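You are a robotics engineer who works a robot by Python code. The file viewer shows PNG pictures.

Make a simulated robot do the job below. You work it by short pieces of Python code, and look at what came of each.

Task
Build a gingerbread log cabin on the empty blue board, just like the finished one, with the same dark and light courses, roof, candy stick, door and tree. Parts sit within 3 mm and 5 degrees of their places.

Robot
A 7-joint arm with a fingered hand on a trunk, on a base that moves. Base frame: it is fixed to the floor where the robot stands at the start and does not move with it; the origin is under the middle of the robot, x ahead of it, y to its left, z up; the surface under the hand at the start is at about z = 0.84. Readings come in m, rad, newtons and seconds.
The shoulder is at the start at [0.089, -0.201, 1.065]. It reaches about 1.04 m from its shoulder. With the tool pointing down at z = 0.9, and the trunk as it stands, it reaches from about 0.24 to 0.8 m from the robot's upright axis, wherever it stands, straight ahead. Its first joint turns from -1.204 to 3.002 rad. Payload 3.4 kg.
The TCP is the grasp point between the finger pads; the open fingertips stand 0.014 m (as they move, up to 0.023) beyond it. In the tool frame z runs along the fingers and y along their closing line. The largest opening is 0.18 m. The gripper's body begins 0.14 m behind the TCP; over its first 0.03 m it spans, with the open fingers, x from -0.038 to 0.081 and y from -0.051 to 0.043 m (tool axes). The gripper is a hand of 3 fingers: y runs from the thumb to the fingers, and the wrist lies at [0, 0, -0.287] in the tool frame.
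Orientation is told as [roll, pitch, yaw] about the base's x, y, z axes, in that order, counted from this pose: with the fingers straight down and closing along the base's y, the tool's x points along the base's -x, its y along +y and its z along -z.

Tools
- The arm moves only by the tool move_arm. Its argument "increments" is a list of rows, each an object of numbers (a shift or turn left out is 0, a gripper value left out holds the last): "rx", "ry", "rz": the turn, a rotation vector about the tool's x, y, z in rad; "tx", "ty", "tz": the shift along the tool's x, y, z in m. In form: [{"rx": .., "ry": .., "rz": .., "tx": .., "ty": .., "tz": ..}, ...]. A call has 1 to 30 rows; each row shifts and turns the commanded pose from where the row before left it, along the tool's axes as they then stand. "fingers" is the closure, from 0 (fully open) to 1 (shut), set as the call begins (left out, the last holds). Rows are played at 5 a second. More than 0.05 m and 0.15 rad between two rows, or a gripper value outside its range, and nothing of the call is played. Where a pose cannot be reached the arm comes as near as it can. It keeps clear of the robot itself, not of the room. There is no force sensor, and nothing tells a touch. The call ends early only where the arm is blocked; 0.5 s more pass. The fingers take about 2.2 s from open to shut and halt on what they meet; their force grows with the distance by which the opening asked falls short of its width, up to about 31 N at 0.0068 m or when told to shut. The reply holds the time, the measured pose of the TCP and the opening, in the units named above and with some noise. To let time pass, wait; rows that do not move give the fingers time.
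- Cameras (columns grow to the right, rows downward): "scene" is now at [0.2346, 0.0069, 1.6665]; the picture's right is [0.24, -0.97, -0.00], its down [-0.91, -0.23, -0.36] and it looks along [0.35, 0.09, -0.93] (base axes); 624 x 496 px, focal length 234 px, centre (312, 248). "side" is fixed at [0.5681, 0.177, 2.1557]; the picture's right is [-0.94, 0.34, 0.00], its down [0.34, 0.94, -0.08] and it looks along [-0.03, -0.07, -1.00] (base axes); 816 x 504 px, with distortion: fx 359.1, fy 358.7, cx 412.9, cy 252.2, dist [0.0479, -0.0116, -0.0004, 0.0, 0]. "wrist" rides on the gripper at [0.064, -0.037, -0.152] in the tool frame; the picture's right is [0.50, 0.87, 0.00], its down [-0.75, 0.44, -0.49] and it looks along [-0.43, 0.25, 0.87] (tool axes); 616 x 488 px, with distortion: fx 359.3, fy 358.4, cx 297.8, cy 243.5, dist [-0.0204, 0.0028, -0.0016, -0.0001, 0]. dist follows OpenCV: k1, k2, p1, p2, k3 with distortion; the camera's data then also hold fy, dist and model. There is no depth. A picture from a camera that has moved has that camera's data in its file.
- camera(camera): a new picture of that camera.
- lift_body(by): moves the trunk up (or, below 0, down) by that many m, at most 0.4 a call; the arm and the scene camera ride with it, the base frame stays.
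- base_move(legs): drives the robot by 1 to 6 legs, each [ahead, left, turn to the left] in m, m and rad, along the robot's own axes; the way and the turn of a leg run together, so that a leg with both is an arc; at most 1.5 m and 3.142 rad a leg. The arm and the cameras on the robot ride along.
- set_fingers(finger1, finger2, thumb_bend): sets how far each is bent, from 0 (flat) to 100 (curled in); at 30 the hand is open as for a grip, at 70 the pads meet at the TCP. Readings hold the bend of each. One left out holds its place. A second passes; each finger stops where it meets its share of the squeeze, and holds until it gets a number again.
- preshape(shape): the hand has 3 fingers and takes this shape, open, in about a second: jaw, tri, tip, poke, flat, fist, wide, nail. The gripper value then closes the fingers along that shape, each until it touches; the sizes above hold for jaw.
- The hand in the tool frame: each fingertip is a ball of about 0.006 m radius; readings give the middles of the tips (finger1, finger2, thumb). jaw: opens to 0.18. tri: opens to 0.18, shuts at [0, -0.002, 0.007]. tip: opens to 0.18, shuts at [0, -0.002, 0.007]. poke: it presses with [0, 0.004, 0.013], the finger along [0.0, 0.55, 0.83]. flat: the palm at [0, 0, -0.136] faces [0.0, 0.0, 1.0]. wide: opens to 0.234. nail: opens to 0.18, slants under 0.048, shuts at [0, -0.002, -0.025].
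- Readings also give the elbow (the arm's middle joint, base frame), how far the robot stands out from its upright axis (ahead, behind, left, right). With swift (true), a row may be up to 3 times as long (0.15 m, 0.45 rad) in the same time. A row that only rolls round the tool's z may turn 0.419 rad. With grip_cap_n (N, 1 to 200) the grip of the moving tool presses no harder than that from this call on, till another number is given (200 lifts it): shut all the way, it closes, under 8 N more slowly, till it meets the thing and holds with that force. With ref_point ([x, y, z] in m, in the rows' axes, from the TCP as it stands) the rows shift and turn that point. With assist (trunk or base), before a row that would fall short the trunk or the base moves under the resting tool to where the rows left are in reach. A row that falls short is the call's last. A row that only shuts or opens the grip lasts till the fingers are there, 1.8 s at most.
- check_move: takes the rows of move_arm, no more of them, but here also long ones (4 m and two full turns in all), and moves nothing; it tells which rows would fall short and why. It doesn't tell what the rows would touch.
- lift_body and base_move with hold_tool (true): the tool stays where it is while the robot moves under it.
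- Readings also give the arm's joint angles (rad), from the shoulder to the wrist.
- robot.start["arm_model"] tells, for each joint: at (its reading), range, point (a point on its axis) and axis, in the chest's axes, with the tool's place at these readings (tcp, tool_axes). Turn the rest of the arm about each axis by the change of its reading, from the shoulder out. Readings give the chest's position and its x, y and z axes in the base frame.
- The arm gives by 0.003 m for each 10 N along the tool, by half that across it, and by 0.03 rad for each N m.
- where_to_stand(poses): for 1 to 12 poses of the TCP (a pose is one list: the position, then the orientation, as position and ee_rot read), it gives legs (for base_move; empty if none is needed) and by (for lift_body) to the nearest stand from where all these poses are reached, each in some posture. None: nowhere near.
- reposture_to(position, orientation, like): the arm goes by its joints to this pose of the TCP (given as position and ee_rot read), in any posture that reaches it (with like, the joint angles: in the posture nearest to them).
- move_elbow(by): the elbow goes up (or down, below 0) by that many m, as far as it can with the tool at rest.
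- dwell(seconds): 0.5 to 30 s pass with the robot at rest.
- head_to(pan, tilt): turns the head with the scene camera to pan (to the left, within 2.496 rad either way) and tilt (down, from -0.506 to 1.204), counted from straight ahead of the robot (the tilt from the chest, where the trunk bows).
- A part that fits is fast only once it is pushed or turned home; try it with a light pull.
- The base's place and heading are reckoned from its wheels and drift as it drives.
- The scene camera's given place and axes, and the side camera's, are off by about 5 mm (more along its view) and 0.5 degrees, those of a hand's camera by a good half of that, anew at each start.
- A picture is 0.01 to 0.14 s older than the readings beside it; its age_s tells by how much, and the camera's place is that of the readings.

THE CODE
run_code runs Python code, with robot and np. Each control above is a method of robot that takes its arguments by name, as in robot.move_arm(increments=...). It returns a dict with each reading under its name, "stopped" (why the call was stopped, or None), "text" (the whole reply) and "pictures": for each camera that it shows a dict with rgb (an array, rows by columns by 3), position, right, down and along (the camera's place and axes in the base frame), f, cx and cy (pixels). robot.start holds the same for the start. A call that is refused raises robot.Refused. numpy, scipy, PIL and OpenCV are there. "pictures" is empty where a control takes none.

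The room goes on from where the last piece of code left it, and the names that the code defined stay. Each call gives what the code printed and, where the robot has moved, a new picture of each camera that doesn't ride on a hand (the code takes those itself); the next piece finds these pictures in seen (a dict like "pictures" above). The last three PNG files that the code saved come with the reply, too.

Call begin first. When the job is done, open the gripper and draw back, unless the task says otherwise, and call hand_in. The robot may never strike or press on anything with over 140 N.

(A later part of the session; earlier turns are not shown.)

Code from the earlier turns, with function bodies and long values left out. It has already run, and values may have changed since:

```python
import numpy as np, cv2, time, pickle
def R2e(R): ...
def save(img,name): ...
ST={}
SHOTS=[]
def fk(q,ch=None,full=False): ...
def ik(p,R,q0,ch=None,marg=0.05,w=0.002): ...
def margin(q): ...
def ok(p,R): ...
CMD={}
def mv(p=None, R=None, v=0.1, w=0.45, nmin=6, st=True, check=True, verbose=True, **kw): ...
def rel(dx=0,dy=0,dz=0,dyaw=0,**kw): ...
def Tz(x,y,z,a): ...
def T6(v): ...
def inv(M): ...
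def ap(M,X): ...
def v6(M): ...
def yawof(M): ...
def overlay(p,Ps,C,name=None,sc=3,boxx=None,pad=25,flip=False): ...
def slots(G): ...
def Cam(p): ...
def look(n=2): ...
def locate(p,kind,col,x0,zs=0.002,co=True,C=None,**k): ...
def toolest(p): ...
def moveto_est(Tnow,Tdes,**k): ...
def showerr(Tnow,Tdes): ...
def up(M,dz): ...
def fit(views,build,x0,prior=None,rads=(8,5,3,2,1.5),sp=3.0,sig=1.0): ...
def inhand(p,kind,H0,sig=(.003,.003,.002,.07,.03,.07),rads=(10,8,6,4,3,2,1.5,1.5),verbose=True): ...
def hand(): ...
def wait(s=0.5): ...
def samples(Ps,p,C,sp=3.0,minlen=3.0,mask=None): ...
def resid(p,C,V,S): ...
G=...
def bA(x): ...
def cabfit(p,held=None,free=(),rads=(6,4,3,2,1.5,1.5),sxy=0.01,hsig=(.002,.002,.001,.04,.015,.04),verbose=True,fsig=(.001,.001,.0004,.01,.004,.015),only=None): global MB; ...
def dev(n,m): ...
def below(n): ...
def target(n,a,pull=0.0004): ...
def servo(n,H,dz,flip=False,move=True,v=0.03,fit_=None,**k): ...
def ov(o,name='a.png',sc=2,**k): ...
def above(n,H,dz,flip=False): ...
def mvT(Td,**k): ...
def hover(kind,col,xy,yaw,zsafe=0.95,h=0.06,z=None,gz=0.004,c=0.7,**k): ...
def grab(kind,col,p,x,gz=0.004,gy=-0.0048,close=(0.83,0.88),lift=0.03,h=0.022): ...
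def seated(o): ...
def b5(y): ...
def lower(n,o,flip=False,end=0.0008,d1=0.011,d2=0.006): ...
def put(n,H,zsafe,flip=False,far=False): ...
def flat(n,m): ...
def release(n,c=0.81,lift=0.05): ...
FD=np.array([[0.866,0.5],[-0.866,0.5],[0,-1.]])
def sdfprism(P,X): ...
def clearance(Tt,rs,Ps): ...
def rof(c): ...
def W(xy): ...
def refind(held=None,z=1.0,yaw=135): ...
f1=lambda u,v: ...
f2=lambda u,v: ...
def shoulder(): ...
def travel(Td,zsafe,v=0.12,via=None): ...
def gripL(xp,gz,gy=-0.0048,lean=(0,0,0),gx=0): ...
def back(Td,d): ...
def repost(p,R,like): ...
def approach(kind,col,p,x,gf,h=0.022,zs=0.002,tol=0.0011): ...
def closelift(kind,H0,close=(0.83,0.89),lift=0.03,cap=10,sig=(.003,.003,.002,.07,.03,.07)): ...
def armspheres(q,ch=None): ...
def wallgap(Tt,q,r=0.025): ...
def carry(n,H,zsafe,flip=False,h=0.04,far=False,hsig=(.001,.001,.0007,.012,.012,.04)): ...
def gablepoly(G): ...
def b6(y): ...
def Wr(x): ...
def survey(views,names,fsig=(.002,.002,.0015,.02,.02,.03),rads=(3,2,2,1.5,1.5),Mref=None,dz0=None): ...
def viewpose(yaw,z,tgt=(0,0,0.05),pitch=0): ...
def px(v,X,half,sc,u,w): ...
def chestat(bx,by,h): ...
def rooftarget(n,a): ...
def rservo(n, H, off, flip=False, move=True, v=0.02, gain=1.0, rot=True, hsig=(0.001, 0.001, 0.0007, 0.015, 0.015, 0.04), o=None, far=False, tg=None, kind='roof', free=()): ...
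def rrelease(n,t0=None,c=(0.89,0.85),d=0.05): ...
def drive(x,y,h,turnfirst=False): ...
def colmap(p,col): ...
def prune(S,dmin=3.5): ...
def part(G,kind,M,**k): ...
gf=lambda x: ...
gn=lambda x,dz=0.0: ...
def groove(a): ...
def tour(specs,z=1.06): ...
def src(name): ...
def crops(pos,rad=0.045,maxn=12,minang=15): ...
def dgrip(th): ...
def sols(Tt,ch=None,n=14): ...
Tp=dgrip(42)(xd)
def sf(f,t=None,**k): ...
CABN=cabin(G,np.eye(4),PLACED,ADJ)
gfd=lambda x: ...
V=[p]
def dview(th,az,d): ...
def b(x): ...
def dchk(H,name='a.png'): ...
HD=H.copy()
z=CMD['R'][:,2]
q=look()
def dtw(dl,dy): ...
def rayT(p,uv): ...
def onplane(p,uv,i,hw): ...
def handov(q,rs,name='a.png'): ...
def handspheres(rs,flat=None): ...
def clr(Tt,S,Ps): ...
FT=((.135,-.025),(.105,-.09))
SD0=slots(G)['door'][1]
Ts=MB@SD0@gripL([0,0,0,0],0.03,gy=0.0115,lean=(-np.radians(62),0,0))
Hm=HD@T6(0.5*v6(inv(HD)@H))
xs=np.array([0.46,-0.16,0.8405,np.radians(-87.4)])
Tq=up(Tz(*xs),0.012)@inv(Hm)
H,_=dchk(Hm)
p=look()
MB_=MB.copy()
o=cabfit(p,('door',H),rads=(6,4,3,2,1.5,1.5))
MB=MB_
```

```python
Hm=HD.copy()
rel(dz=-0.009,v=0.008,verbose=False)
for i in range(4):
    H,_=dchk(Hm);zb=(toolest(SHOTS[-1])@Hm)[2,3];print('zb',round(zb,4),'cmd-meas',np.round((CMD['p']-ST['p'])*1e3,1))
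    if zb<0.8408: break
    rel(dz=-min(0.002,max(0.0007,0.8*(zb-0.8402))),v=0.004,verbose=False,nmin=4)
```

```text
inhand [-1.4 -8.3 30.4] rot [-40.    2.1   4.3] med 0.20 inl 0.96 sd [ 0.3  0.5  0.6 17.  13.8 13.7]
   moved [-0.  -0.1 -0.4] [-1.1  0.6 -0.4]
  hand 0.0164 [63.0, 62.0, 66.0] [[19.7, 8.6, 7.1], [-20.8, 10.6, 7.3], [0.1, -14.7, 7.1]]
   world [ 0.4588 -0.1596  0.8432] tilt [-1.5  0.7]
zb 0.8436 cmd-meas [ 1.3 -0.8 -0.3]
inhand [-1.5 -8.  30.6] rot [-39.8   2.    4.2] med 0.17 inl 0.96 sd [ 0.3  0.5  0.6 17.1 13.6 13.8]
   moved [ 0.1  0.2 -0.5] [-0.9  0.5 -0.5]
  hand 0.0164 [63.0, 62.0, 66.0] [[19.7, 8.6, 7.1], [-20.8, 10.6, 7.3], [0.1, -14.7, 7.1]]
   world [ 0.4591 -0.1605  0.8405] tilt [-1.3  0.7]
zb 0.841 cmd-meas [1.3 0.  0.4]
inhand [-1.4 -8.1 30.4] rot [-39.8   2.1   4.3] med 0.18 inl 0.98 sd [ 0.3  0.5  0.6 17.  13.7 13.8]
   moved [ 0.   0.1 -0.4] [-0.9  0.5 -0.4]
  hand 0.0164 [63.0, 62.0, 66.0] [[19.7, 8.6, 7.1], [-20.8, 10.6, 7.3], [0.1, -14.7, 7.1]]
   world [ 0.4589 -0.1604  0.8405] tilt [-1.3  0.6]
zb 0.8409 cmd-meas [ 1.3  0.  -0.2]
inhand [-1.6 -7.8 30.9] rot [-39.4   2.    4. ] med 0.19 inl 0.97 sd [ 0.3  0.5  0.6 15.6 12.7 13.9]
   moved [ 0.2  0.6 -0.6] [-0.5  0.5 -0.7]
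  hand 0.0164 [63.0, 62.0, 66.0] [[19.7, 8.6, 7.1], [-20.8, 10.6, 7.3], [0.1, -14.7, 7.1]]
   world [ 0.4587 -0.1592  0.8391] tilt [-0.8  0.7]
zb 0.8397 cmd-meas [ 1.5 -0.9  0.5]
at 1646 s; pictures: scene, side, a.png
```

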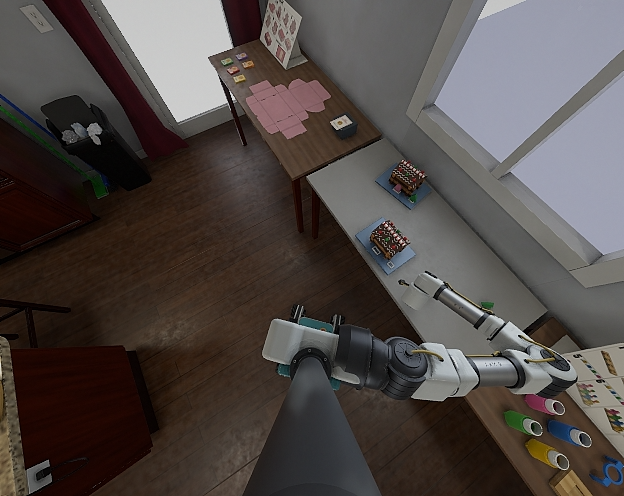

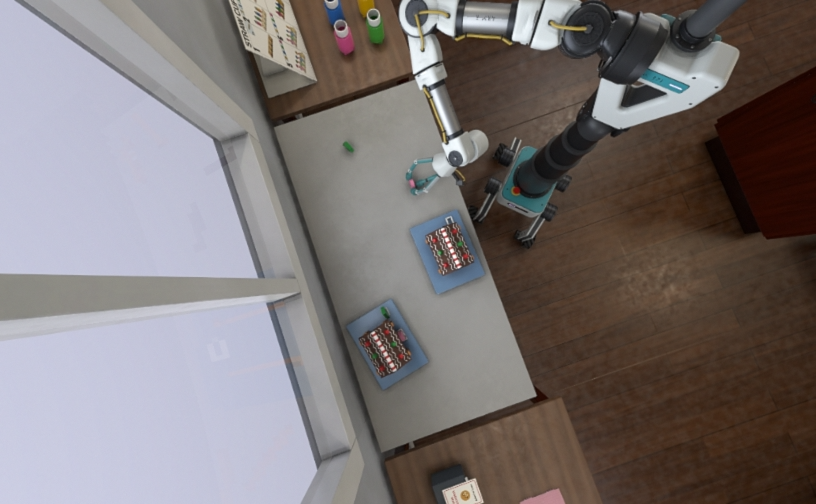

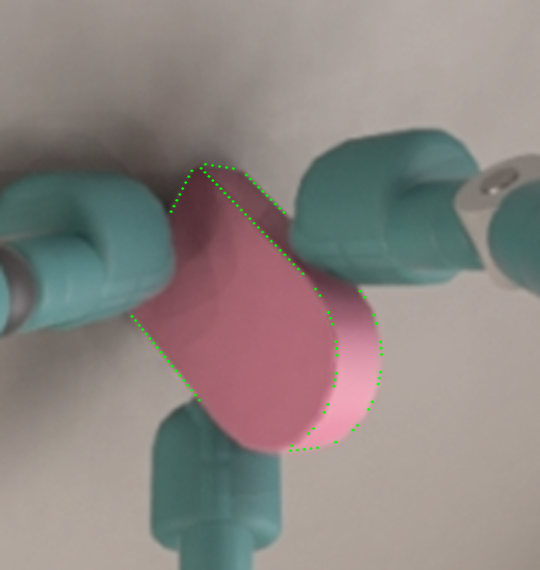

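```python
ims=[]
for f in (61.5,60,57):
    sf(f);wait();H,im=dchk(H);ims.append(im)
save(np.hstack(ims),'a.png')
```

```text
hand 0.0218 [61.0, 61.0, 66.0] [[22.4, 13.1, 6.4], [-23.6, 12.7, 6.6], [0.1, -14.7, 7.1]]
inhand [-0.9 -6.9 31.4] rot [-39.3   1.9   2.8] med 0.18 inl 0.99 sd [ 0.3  0.5  0.5 14.6 11.6 13.7]
   moved [-0.6  1.   0.2] [ 0.1  0.2 -1.2]
  hand 0.0219 [61.0, 61.0, 66.0] [[22.4, 13.1, 6.4], [-23.6, 12.7, 6.6], [0.1, -14.7, 7.1]]
   world [ 0.4597 -0.1586  0.8392] tilt [-0.8  0.9]
  hand 0.0239 [60.0, 60.0, 66.0] [[25.4, 13.5, 7.1], [-24.9, 13.8, 6.0], [0.1, -14.7, 7.1]]
inhand [-1.  -6.8 31.5] rot [-39.2   1.8   2.8] med 0.17 inl 0.98 sd [ 0.3  0.5  0.5 14.2 11.3 14. ]
   moved [ 0.1  0.2 -0. ] [ 0.1 -0.1  0. ]
  hand 0.0239 [60.0, 60.0, 66.0] [[25.4, 13.5, 7.1], [-24.9, 13.8, 6.0], [0.1, -14.7, 7.1]]
   world [ 0.4599 -0.1587  0.8392] tilt [-0.6  0.8]
  hand 0.0322 [56.0, 56.0, 66.0] [[32.4, 18.8, 7.1], [-32.1, 19.5, 8.1], [0.1, -14.7, 7.1]]
inhand [-1.  -6.9 31.7] rot [-39.3   1.8   3. ] med 0.15 inl 0.94 sd [ 0.3  0.5  0.5 14.5 11.3 14.4]
   moved [ 0.   0.  -0.1] [-0.2 -0.   0.2]
  hand 0.0322 [56.0, 56.0, 66.0] [[32.4, 18.8, 7.1], [-32.1, 19.5, 8.1], [0.1, -14.7, 7.1]]
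   world [ 0.4599 -0.1587  0.8391] tilt [-0.8  0.8]
at 1650 s; pictures: scene, side, a.png
```

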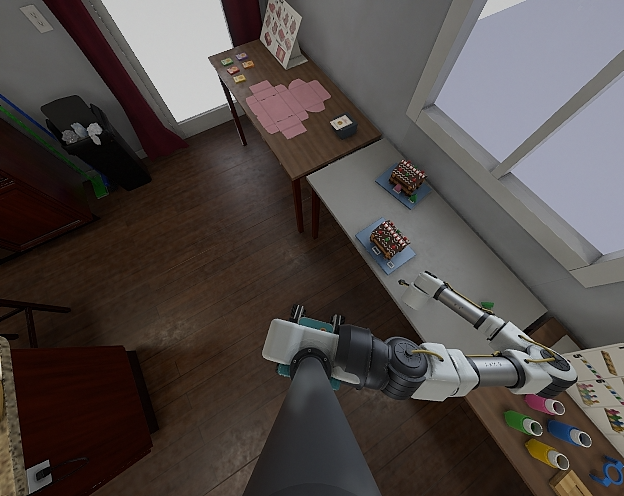

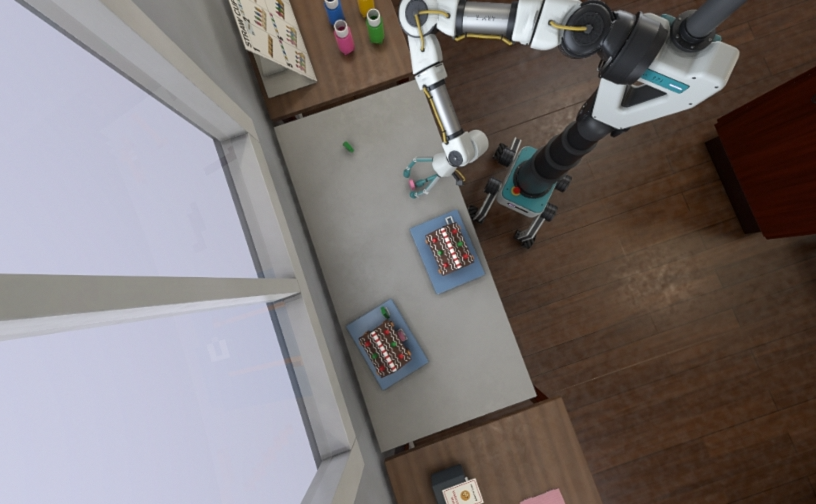

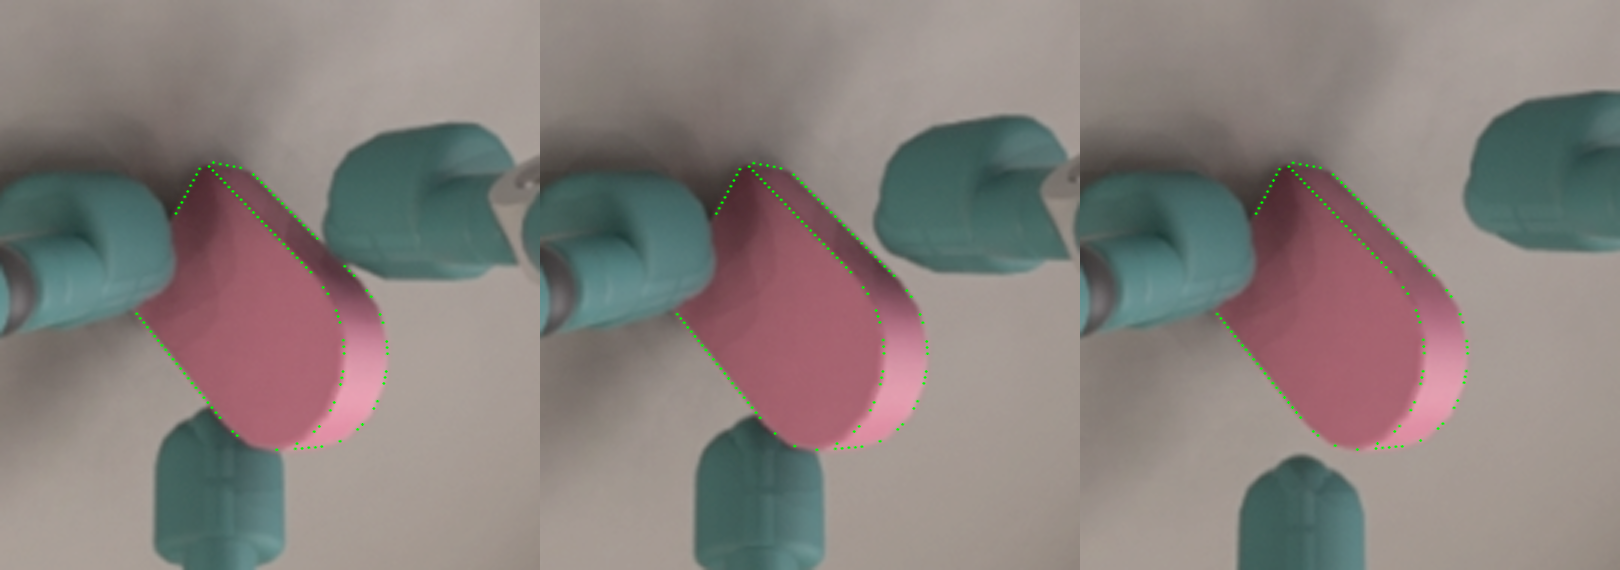

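```python
Wd=toolest(SHOTS[-1])@H;xd=np.array([Wd[0,3],Wd[1,3],0.8395,yawof(Wd)+np.pi]);print(xd,np.degrees(xd[3]))
z=CMD['R'][:,2];rel(*(-z*0.03),v=0.02,st=False,verbose=False);rel(*(-z*0.06),v=0.05,st=False,verbose=False);rel(dz=0.12,v=0.08)
sf(55,0)
for i in range(4): wait(1.0)
hand();p=look();save(p['rgb'],'w.png')
gB=lambda x,th=60:gripL(x,0.030,gy=0.0120,lean=(-np.radians(th),0,0))
Tp=gB(xd);Ts=MB@SD0@gB([0,0,0,0])
for st in [(-0.3,0.1,0.0),(-0.35,0.15,0.0),(-0.3,0.2,0.0),(-0.3,0.05,0.3),(-0.35,0.05,0.2)]:
    ch=chestat(*st);print(st)
    for TT in (Tp,up(back(Tp,0.06),0.08),Ts,up(back(Ts,0.06),0.08)):
        q,e=ik(TT[:3,3],TT[:3,:3],np.array([0.95,0.7,-1.6,1.5,-0.25,-0.9,-1.36]),ch);print('   ',q.round(2),round(e,4),margin(q).min().round(2))
```

```text
[ 0.4599 -0.1587  0.8395  1.5798] 90.51318651075631
Traceback (most recent call last):
  File "code130", line 2, in <module>
    z=CMD['R'][:,2];rel(*(-z*0.03),v=0.02,st=False,verbose=False);rel(*(-z*0.06),v=0.05,st=False,verbose=False);rel(dz=0.12,v=0.08)
                                                                                                                ~~~^^^^^^^^^^^^^^^^
RuntimeError: unreachable: would fall short: row 2, 3 (row 2: joint 4 at its end (1 is at the shoulder); short by 0.021 m and 0.0 rad; the last pose is in reach with the trunk moved by 0.05 m; with assist the robot looks for a place from which the rows are in reach)
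at 1654 s; pictures: scene, side
```

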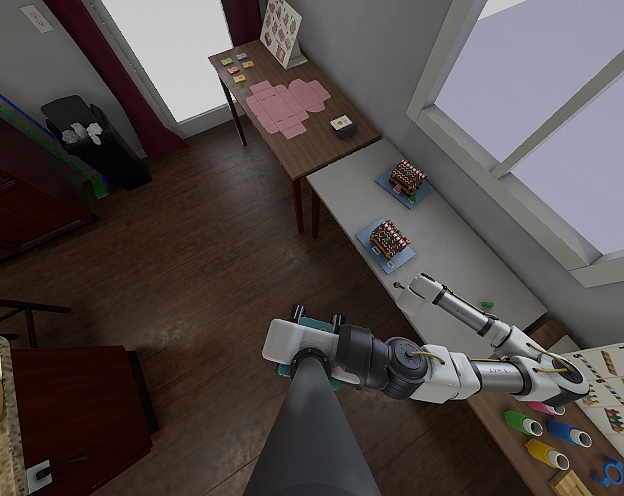

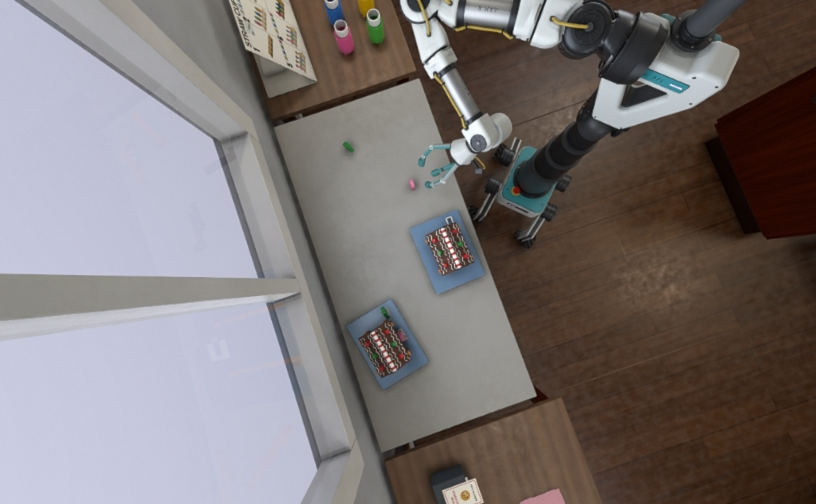

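```python
print(CMD['p']);mv(np.array([0.46,-0.16,1.05]),v=0.07)
sf(55,0)
for i in range(4): wait(1.0)
hand();p=look();save(p['rgb'],'w.png')
gB=lambda x,th=60:gripL(x,0.030,gy=0.0120,lean=(-np.radians(th),0,0))
Tp=gB(xd);Ts=MB@SD0@gB([0,0,0,0])
for st in [(-0.3,0.1,0.0),(-0.35,0.15,0.0),(-0.3,0.2,0.0),(-0.3,0.05,0.3),(-0.35,0.05,0.2)]:
    ch=chestat(*st);print(st)
    for TT in (Tp,up(back(Tp,0.06),0.08),Ts,up(back(Ts,0.06),0.08)):
        q,e=ik(TT[:3,3],TT[:3,:3],np.array([0.95,0.7,-1.6,1.5,-0.25,-0.9,-1.36]),ch);print('   ',q.round(2),round(e,4),margin(q).min().round(2))
```

```text
[ 0.3917 -0.1556  0.9389]
at [ 0.4587 -0.1602  1.0492] cmd-meas [1.3 0.2 0.8] [0.14 0.09 0.14] q [ 1.19  1.63 -1.31  2.38 -2.32  1.5  -1.5 ] ns 2
  hand 0.0664 [55.0, 55.0, 40.0] [[34.5, 19.8, 6.9], [-34.0, 20.4, 7.2], [-0.2, -53.0, 11.7]]
  hand 0.1471 [55.0, 55.0, 6.0] [[34.5, 19.8, 6.9], [-34.0, 20.4, 7.2], [0.1, -137.5, -15.1]]
(-0.3, 0.1, 0.0)
    [ 0.9   0.81 -1.6   1.44 -0.28 -0.65 -1.33] 0.0 0.96
    [ 1.03  1.02 -1.62  1.87 -0.09 -0.86 -1.49] 0.0 0.64
    [ 0.86  0.42 -1.67  1.65 -0.25 -1.22 -1.42] 0.0 0.79
    [ 0.95  0.5  -1.64  2.02 -0.14 -1.5  -1.52] 0.0 0.49
(-0.35, 0.15, 0.0)
    [ 0.93  0.77 -1.56  1.21 -0.27 -0.45 -1.34] 0.0 1.0
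    [ 1.08  1.01 -1.63  1.69 -0.03 -0.67 -1.52] 0.0 0.83
    [ 0.91  0.49 -1.66  1.57 -0.21 -1.06 -1.42] 0.0 0.89
    [ 1.01  0.6  -1.63  1.96 -0.08 -1.32 -1.53] 0.0 0.55
(-0.3, 0.2, 0.0)
    [ 0.85  0.93 -1.51  1.34 -0.38 -0.43 -1.27] 0.0 1.06
    [ 1.02  1.18 -1.61  1.79 -0.12 -0.61 -1.46] 0.0 0.72
    [ 0.86  0.66 -1.67  1.75 -0.29 -1.09 -1.39] 0.0 0.76
    [ 0.95  0.77 -1.65  2.13 -0.16 -1.34 -1.5 ] 0.0 0.38
(-0.3, 0.05, 0.3)
    [ 0.79  1.09 -1.59  1.65 -0.33 -0.84 -1.13] 0.0 0.87
    [ 0.9   1.3  -1.6   2.05 -0.18 -1.02 -1.28] 0.0 0.46
    [ 0.8   0.6  -1.6   1.75 -0.24 -1.39 -1.31] 0.0 0.61
    [ 0.88  0.65 -1.57  2.1  -0.15 -1.68 -1.42] 0.0 0.33
(-0.35, 0.05, 0.2)
    [ 0.88  0.9  -1.57  1.43 -0.25 -0.71 -1.26] 0.0 0.99
    [ 0.99  1.1  -1.58  1.86 -0.07 -0.93 -1.42] 0.0 0.66
    [ 0.88  0.47 -1.61  1.56 -0.19 -1.24 -1.37] 0.0 0.77
    [ 0.96  0.56 -1.58  1.93 -0.09 -1.52 -1.47] 0.0 0.49
at 1663 s; pictures: scene, side, w.png
```

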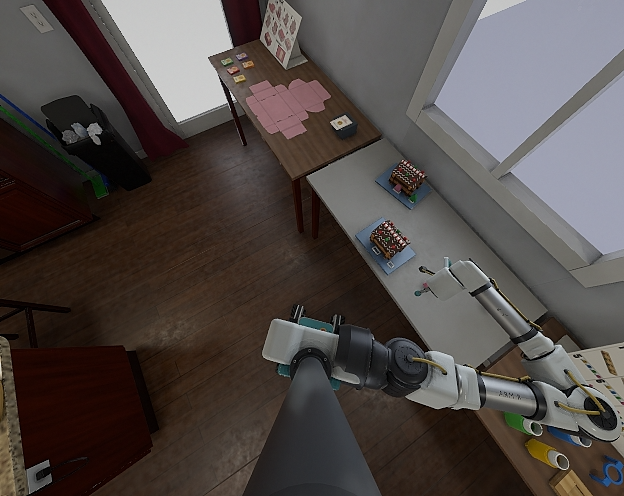

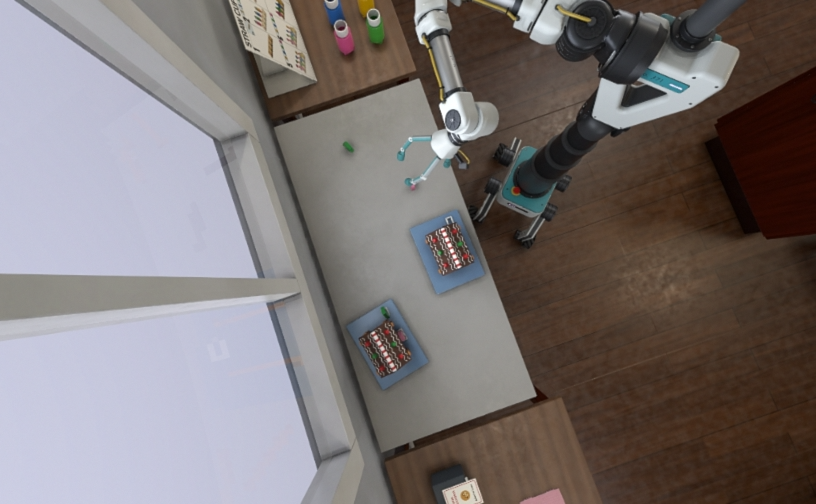

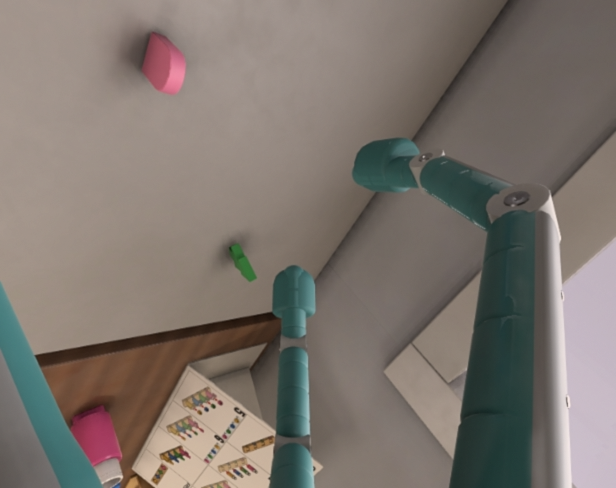

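```python
hand();drive(-0.30,0.10,0.0);hand()
print(ST['q'],ST['r']['elbow'],np.degrees(R2e(ST['R'])))
Tq=Tp.copy();Tq[:3,3]=[0.36,-0.20,1.05]
q,e=ik(Tq[:3,3],Tq[:3,:3],np.array([0.95,0.9,-1.6,1.8,-0.1,-0.9,-1.45]));print(q,e)
for f in np.linspace(0,1,7): print(fk(ST['q']+(q-ST['q'])*f)[0])
```

```text
hand 0.1471 [55.0, 55.0, 6.0] [[34.5, 19.8, 6.9], [-34.0, 20.4, 7.2], [0.1, -137.5, -15.1]]
base [-0.3014, 0.105, 0.018] tcp [ 0.1031 -0.3604  1.05  ] settle 6 chest [-0.2962, 0.0957, 1.3508]
  hand 0.1484 [55.0, 55.0, 0.0] [[34.5, 19.8, 6.9], [-34.0, 20.4, 7.2], [-0.2, -138.1, -13.8]]
[ 1.194  1.632 -1.309  2.382 -2.32   1.503 -1.497] [-0.2545, -0.4849, 1.3546] [  38.3882    0.3438 -136.364 ]
[ 1.0242  1.248  -1.568   2.0942 -0.0304 -0.8548 -1.5485] 9.40430285797764e-06
[ 0.1016 -0.358   1.0534]
[ 0.0934 -0.1884  1.0114]
[ 0.0977 -0.0444  1.057 ]
[0.1517 0.0247 1.1421]
[0.2486 0.0038 1.1929]
[ 0.3384 -0.0855  1.1597]
[ 0.36 -0.2   1.05]
at 1670 s; pictures: scene, side
```

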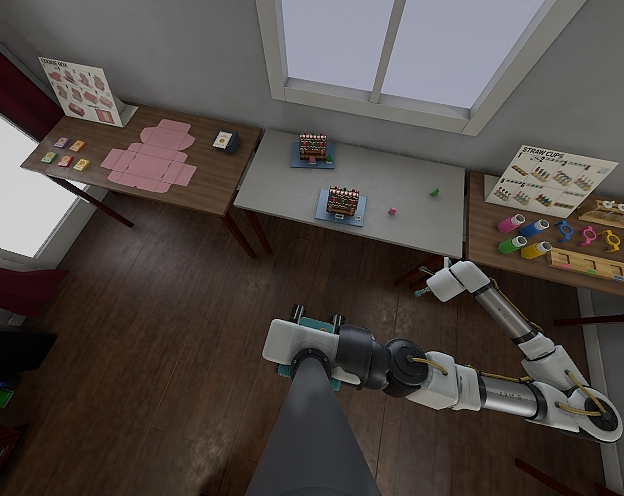

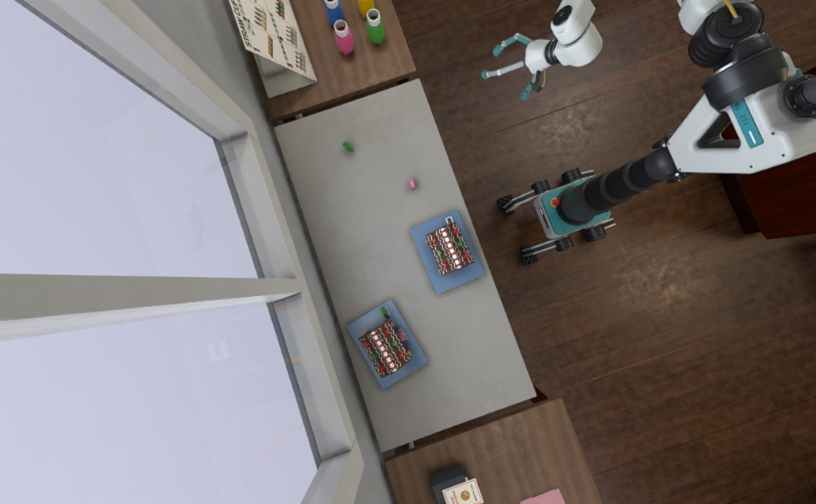

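```python
Tq[:3,3]=[0.25,-0.22,1.08]
q,e=ik(Tq[:3,3],Tq[:3,:3],q);print(q,e)
repost(Tq[:3,3],Tq[:3,:3],q);hand()
Tv=up(back(Ts,0.10),0.06);print(Tv[:3,3],ok(Tv[:3,3],Tv[:3,:3]))
FT=((.138,-.014),(.10,-.085))
print(clr(inv(MB)@Tv,handspheres([.04,.04,.1],FT),CABN))
p=look();save(p['rgb'],'w.png')
```

```text
[ 0.967   1.5283 -1.6154  2.3916 -0.1656 -0.8788 -1.4586] 9.24444665963879e-06
None [ 0.2502 -0.2203  1.0795] [ 0.703  1.524 -1.344  2.409 -0.157 -0.897 -1.485] [-0.2326, -0.4801, 1.3194]
  hand 0.1484 [55.0, 55.0, 0.0] [[34.5, 19.8, 6.9], [-34.0, 20.4, 7.2], [-0.2, -138.1, -13.8]]
[0.2782 0.1081 1.007 ] every row is in reach
(91.9, 'GL', array([-39.,  23.,   8.]))
at 1676 s; pictures: scene, side, w.png
```

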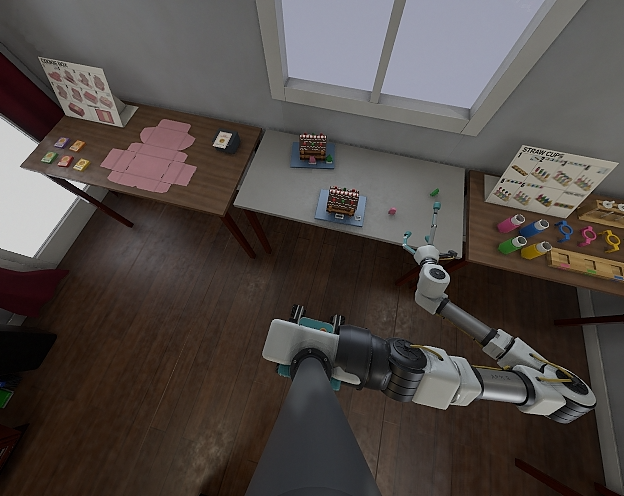

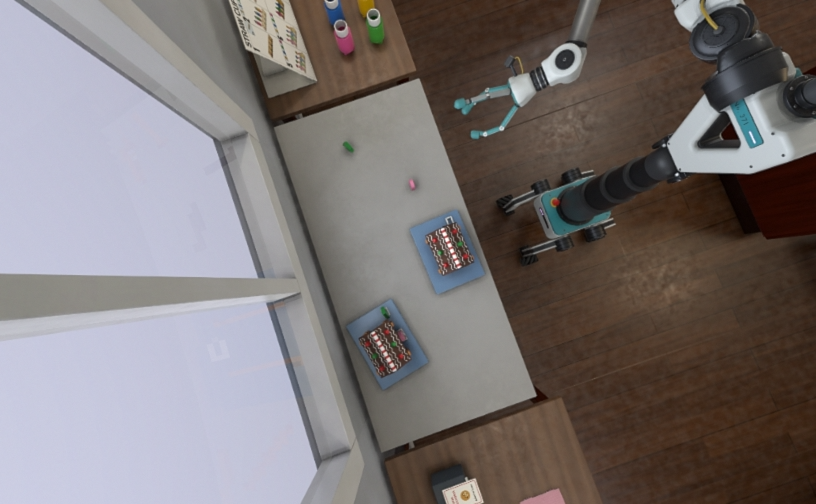

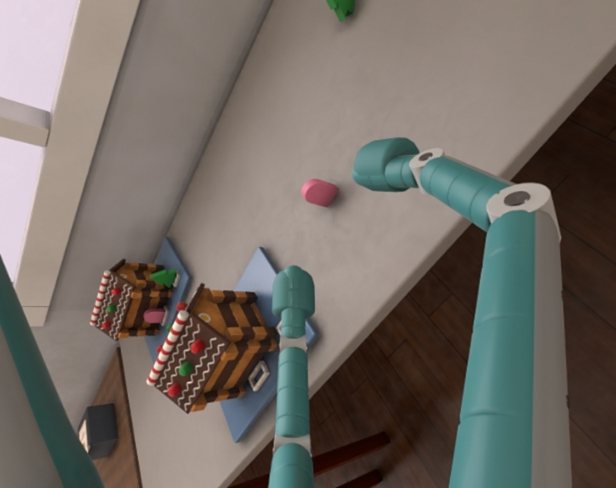

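```python
mv(np.array([0.27,-0.05,1.03]),v=0.1,st=False,verbose=False)
mv(Tv[:3,3],Tv[:3,:3],v=0.08);CMD['off']=CMD['p']-ST['p']
p=look();M_old=MB.copy()
cabfit(p,rads=(25,18,12,8,5),only=['board'],sxy=0.02);o=cabfit(p,rads=(6,4,3,2,1.5,1.5));ov(o,'a.png',sc=3)
```

```text
at [0.2783 0.1087 1.0095] cmd-meas [-0.1 -0.6 -2.5] [-0.06 -0.08  0.09] q [ 0.76  0.51 -1.5   2.11 -0.26 -1.57 -1.65] ns 2
cab [0.4249 0.1314 0.8531] yaw 3.81 tilt [-0.02 -0.01] med 0.60 inl 0.58 n 196
cab [0.424  0.1301 0.8535] yaw 3.64 tilt [ 0.06 -0.18] med 0.21 inl 0.92 n 608
at 1681 s; pictures: scene, side, a.png
```

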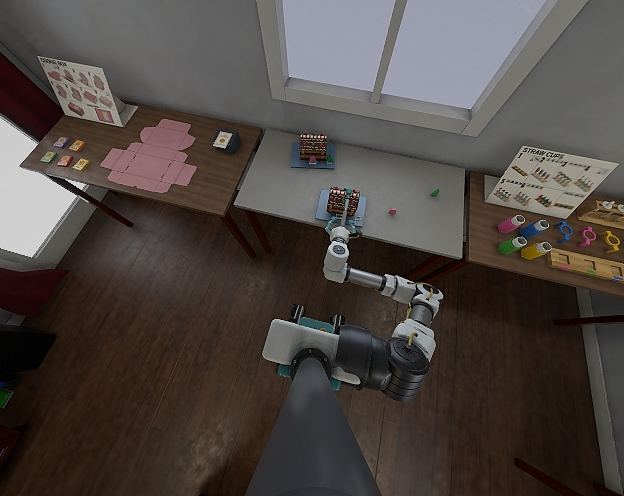

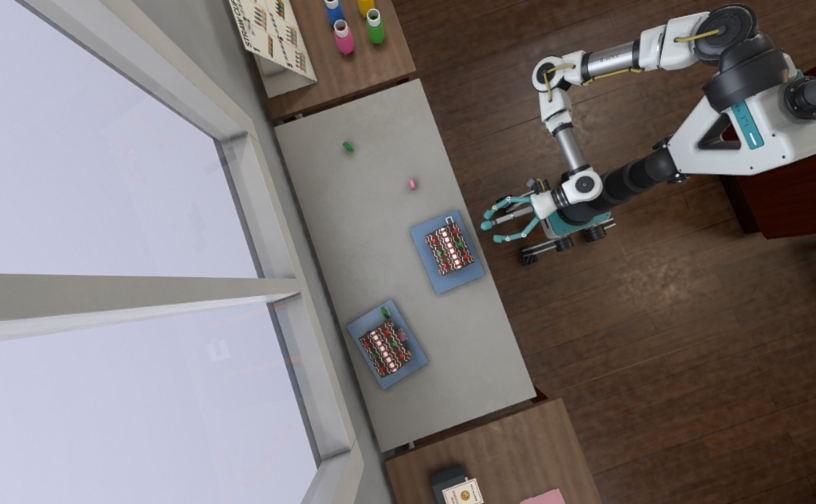

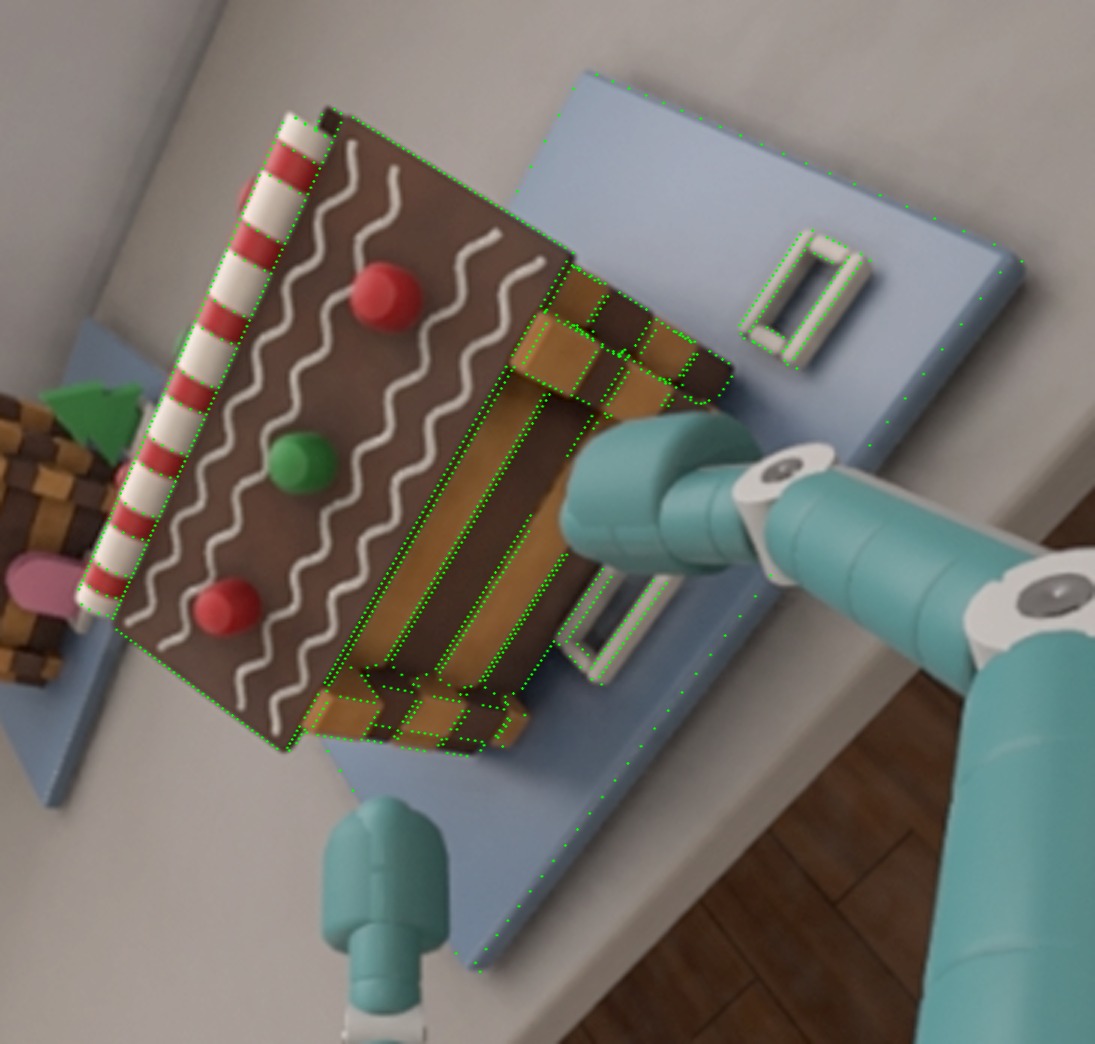

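```python
Wd=Tz(*MB[:3,3],yawof(MB))@inv(Tz(*M_old[:3,3],yawof(M_old)))@Tz(*xd);xd=np.array([Wd[0,3],Wd[1,3],0.8405,yawof(Wd)]);print(xd)
mv(np.array([0.29,xd[1],1.0]),v=0.1,st=False,verbose=False)
Tq=back(gB(xd),0.085);mv(Tq[:3,3]+[0,0,0.005],Tq[:3,:3],v=0.06)
p=look();xd=locate(p,'door','pink',xd,zs=0.001);V=[p]
overlay(p,part(G,'door',Tz(*xd)),Cam(p),'a.png',sc=4,pad=50)
```

```text
[ 0.4632 -0.1427  0.8405  1.5984]
at [ 0.3889 -0.1445  0.9319] cmd-meas [ 0.7 -0.2 -0. ] [-0.17 -0.07  0.2 ] q [ 0.73  0.98 -1.4   1.82 -0.25 -0.83 -1.51] ns 2
locate door [ 0.4641 -0.143   0.8398] yaw 89.5 score 0.94 med 0.20 inl 1.00 n 53
at 1688 s; pictures: scene, side, a.png
```

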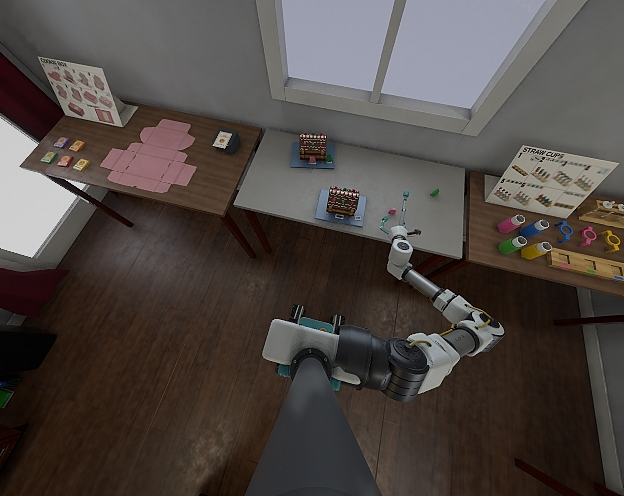

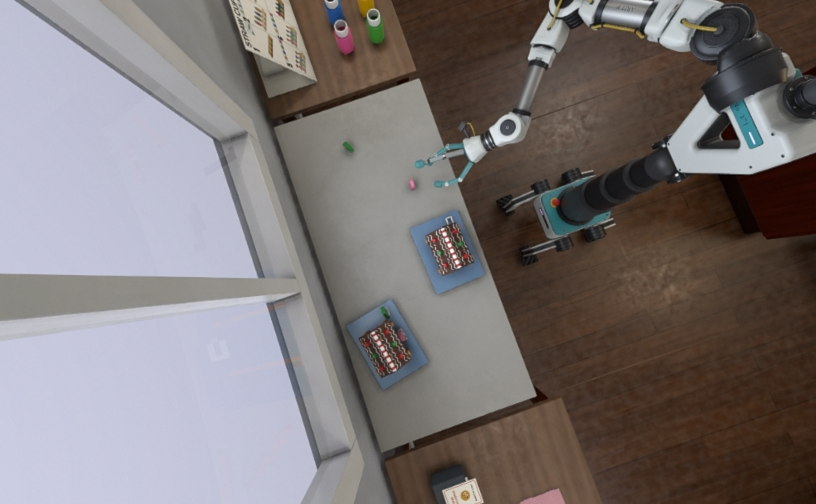

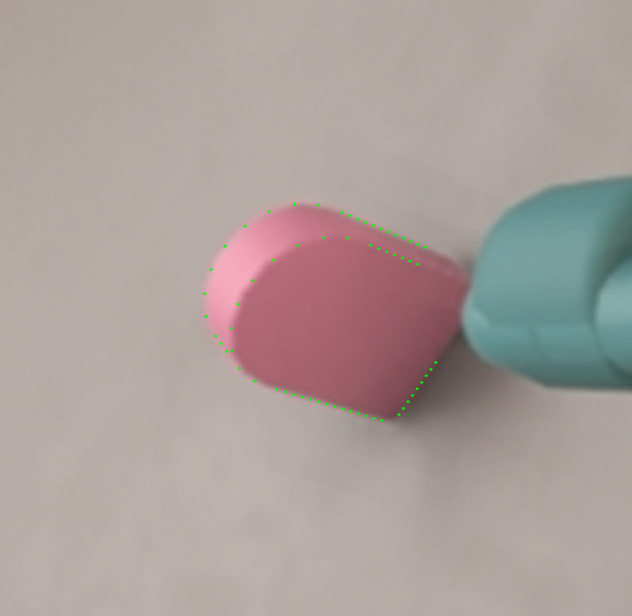

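```python
moveto_est(toolest(p),back(gB(xd),0.03),v=0.04,verbose=False)
p=look();xd=locate(p,'door','pink',xd,zs=0.001,co=False);V.append(p)
moveto_est(toolest(p),back(gB(xd),0.004),v=0.02,verbose=False)
for i in range(5):
    p=look();x1=locate(p,'door','pink',xd,zs=0.0007,co=False);e,w=showerr(toolest(p),gB(x1))
    if abs(e).max()<0.0008 or i==4: break
    rel(*(0.7*e),dyaw=0.7*w[2]*(abs(w[2])>0.008),v=0.01,verbose=False,nmin=4)
sf(58);sf(59.5);wait();sf(60.7);wait();hand()
p=look();x1=locate(p,'door','pink',xd,zs=0.0007,co=False);e,w=showerr(toolest(p),gB(x1));H0=inv(toolest(p))@Tz(*x1)
print(np.round(ap(inv(H0),np.array(ST['r']['fingertips']))*1e3,1))
overlay(p,part(G,'door',Tz(*x1)),Cam(p),'a.png',sc=4,pad=60)
```

```text
locate door [ 0.4656 -0.1427  0.8398] yaw 91.6 score 0.00 med 0.11 inl 0.98 n 86
locate door [ 0.466  -0.1427  0.8399] yaw 91.2 score 0.00 med 0.13 inl 0.93 n 100
  err mm [ 2.9 -0.  -2.3] deg [-0.03  0.1   0.26]
locate door [ 0.4645 -0.1423  0.839 ] yaw 91.3 score 0.00 med 0.17 inl 0.90 n 100
  err mm [ 0.8 -0.3 -0.5] deg [-0.    0.08  0.24]
locate door [ 0.4652 -0.1429  0.8392] yaw 90.9 score 0.00 med 0.13 inl 0.93 n 103
  err mm [ 0.4 -1.2 -0.8] deg [ 0.04  0.15 -0.05]
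locate door [ 0.465  -0.1433  0.8395] yaw 91.1 score 0.00 med 0.14 inl 0.94 n 103
  err mm [-1.3  1.4 -1. ] deg [0.03 0.12 0.14]
locate door [ 0.465  -0.1427  0.839 ] yaw 90.8 score 0.00 med 0.16 inl 0.90 n 103
  err mm [-0.7 -0.5 -0.1] deg [-0.05  0.13 -0.22]
  hand 0.1452 [57.0, 57.0, 0.0] [[30.7, 18.5, 7.5], [-31.2, 17.9, 6.8], [-0.2, -138.1, -13.8]]
  hand 0.1426 [59.0, 59.0, 0.0] [[27.2, 16.3, 7.7], [-26.5, 15.5, 7.3], [-0.2, -138.1, -13.8]]
  hand 0.1413 [60.0, 60.0, 0.0] [[25.0, 15.1, 7.2], [-24.7, 14.9, 7.5], [-0.2, -138.1, -13.8]]
  hand 0.1413 [60.0, 60.0, 0.0] [[25.0, 15.1, 7.2], [-24.7, 14.9, 7.5], [-0.2, -138.1, -13.8]]
locate door [ 0.4648 -0.1429  0.8391] yaw 90.8 score 0.00 med 0.21 inl 0.94 n 94
  err mm [-0.9 -0.6  0.1] deg [-0.05  0.13 -0.19]
[[-24.4   0.3  27.1]
 [ 25.3   0.2  27.2]
 [  0.9 -57.6 170.5]]
at 1706 s; pictures: scene, side, a.png
```

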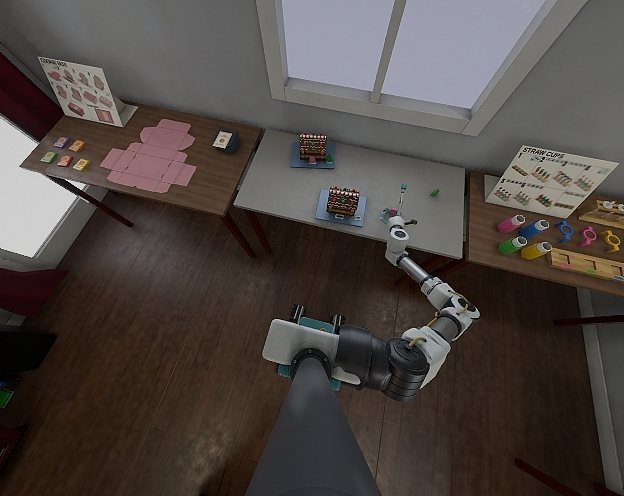

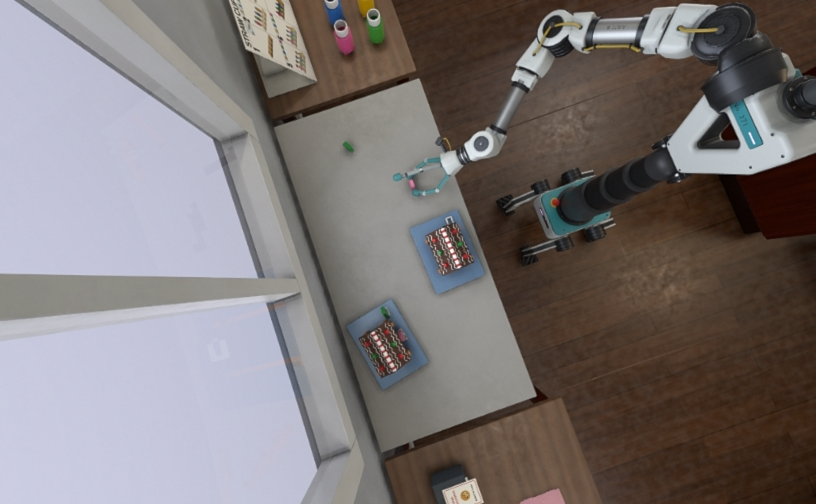

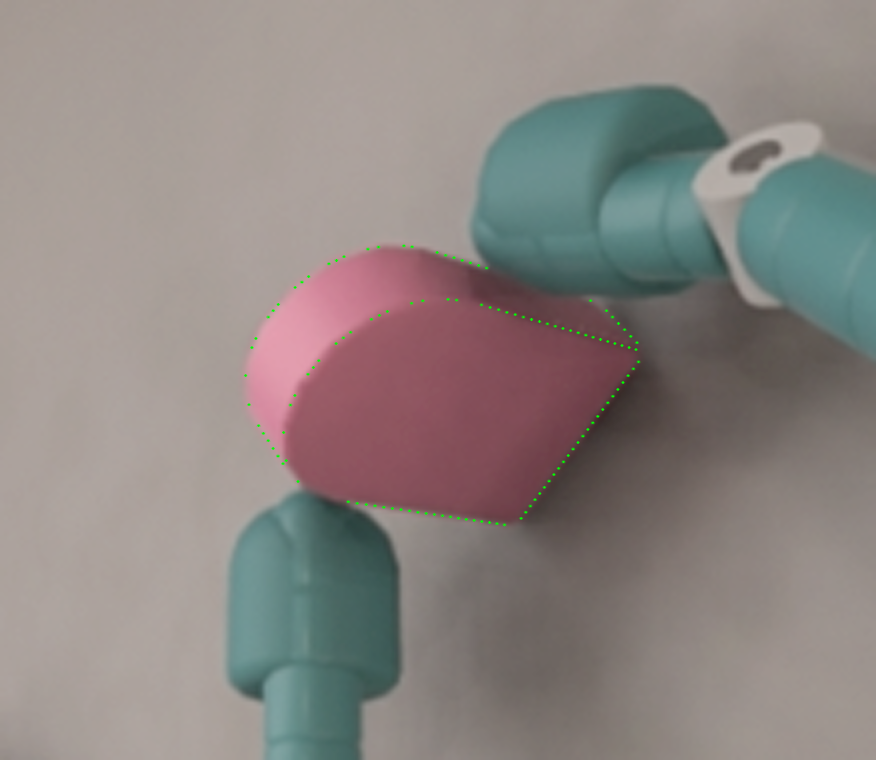

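```python
sf(61.6);wait();sf(63);wait(1.0);H,i1=dchk(H0)
rel(dz=0.008,v=0.01,verbose=False);H,i2=dchk(H)
wait(2.0);H,i3=dchk(H)
print(np.round(ap(inv(H),np.array(ST['r']['fingertips']))*1e3,1))
save(np.hstack([i1,i2,i3]),'a.png')
```

```text
hand 0.1398 [61.0, 61.0, 0.0] [[23.1, 14.2, 6.9], [-23.1, 12.7, 6.4], [-0.2, -138.1, -13.8]]
  hand 0.1372 [62.0, 63.0, 0.0] [[21.2, 10.9, 8.4], [-20.4, 10.8, 7.5], [-0.2, -138.1, -13.8]]
inhand [-0.4 37.2 22.8] rot [59.1 -1.5  0.9] med 0.16 inl 0.95 sd [ 0.5  0.6  0.8  9.9  9.9 13.5]
   moved [ 1.1 -2.1  0.3] [-1.1 -0.8  1.6]
  hand 0.1383 [62.0, 62.0, 0.0] [[21.8, 12.3, 8.2], [-19.7, 12.0, 8.5], [-0.2, -138.1, -13.8]]
   world [ 0.4669 -0.1417  0.8394] tilt [-1.1 -0.8]
inhand [-1.  37.5 23.5] rot [59.2 -1.9  0.6] med 0.19 inl 0.93 sd [ 0.4  0.6  0.8  9.8  9.5 13.9]
   moved [ 0.6 -0.4 -0.6] [ 0.1 -0.5 -0. ]
  hand 0.1384 [62.0, 62.0, 0.0] [[21.8, 12.3, 8.2], [-19.7, 12.0, 8.5], [-0.2, -138.1, -13.8]]
   world [ 0.4657 -0.1405  0.8476] tilt [-0.9 -1.3]
inhand [-1.1 37.5 23.6] rot [59.3 -2.   0.6] med 0.15 inl 0.92 sd [ 0.4  0.6  0.8  9.6  9.4 13.7]
   moved [ 0.1 -0.1 -0.1] [ 0.1 -0.1  0. ]
  hand 0.1384 [62.0, 62.0, 0.0] [[21.8, 12.3, 8.2], [-19.7, 12.0, 8.5], [-0.2, -138.1, -13.8]]
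   world [ 0.4658 -0.1403  0.8473] tilt [-0.8 -1.4]
[[-22.2   1.   30.1]
 [ 19.3  -0.5  29.2]
 [  1.8 -57.4 170.2]]
at 1714 s; pictures: scene, side, a.png
```

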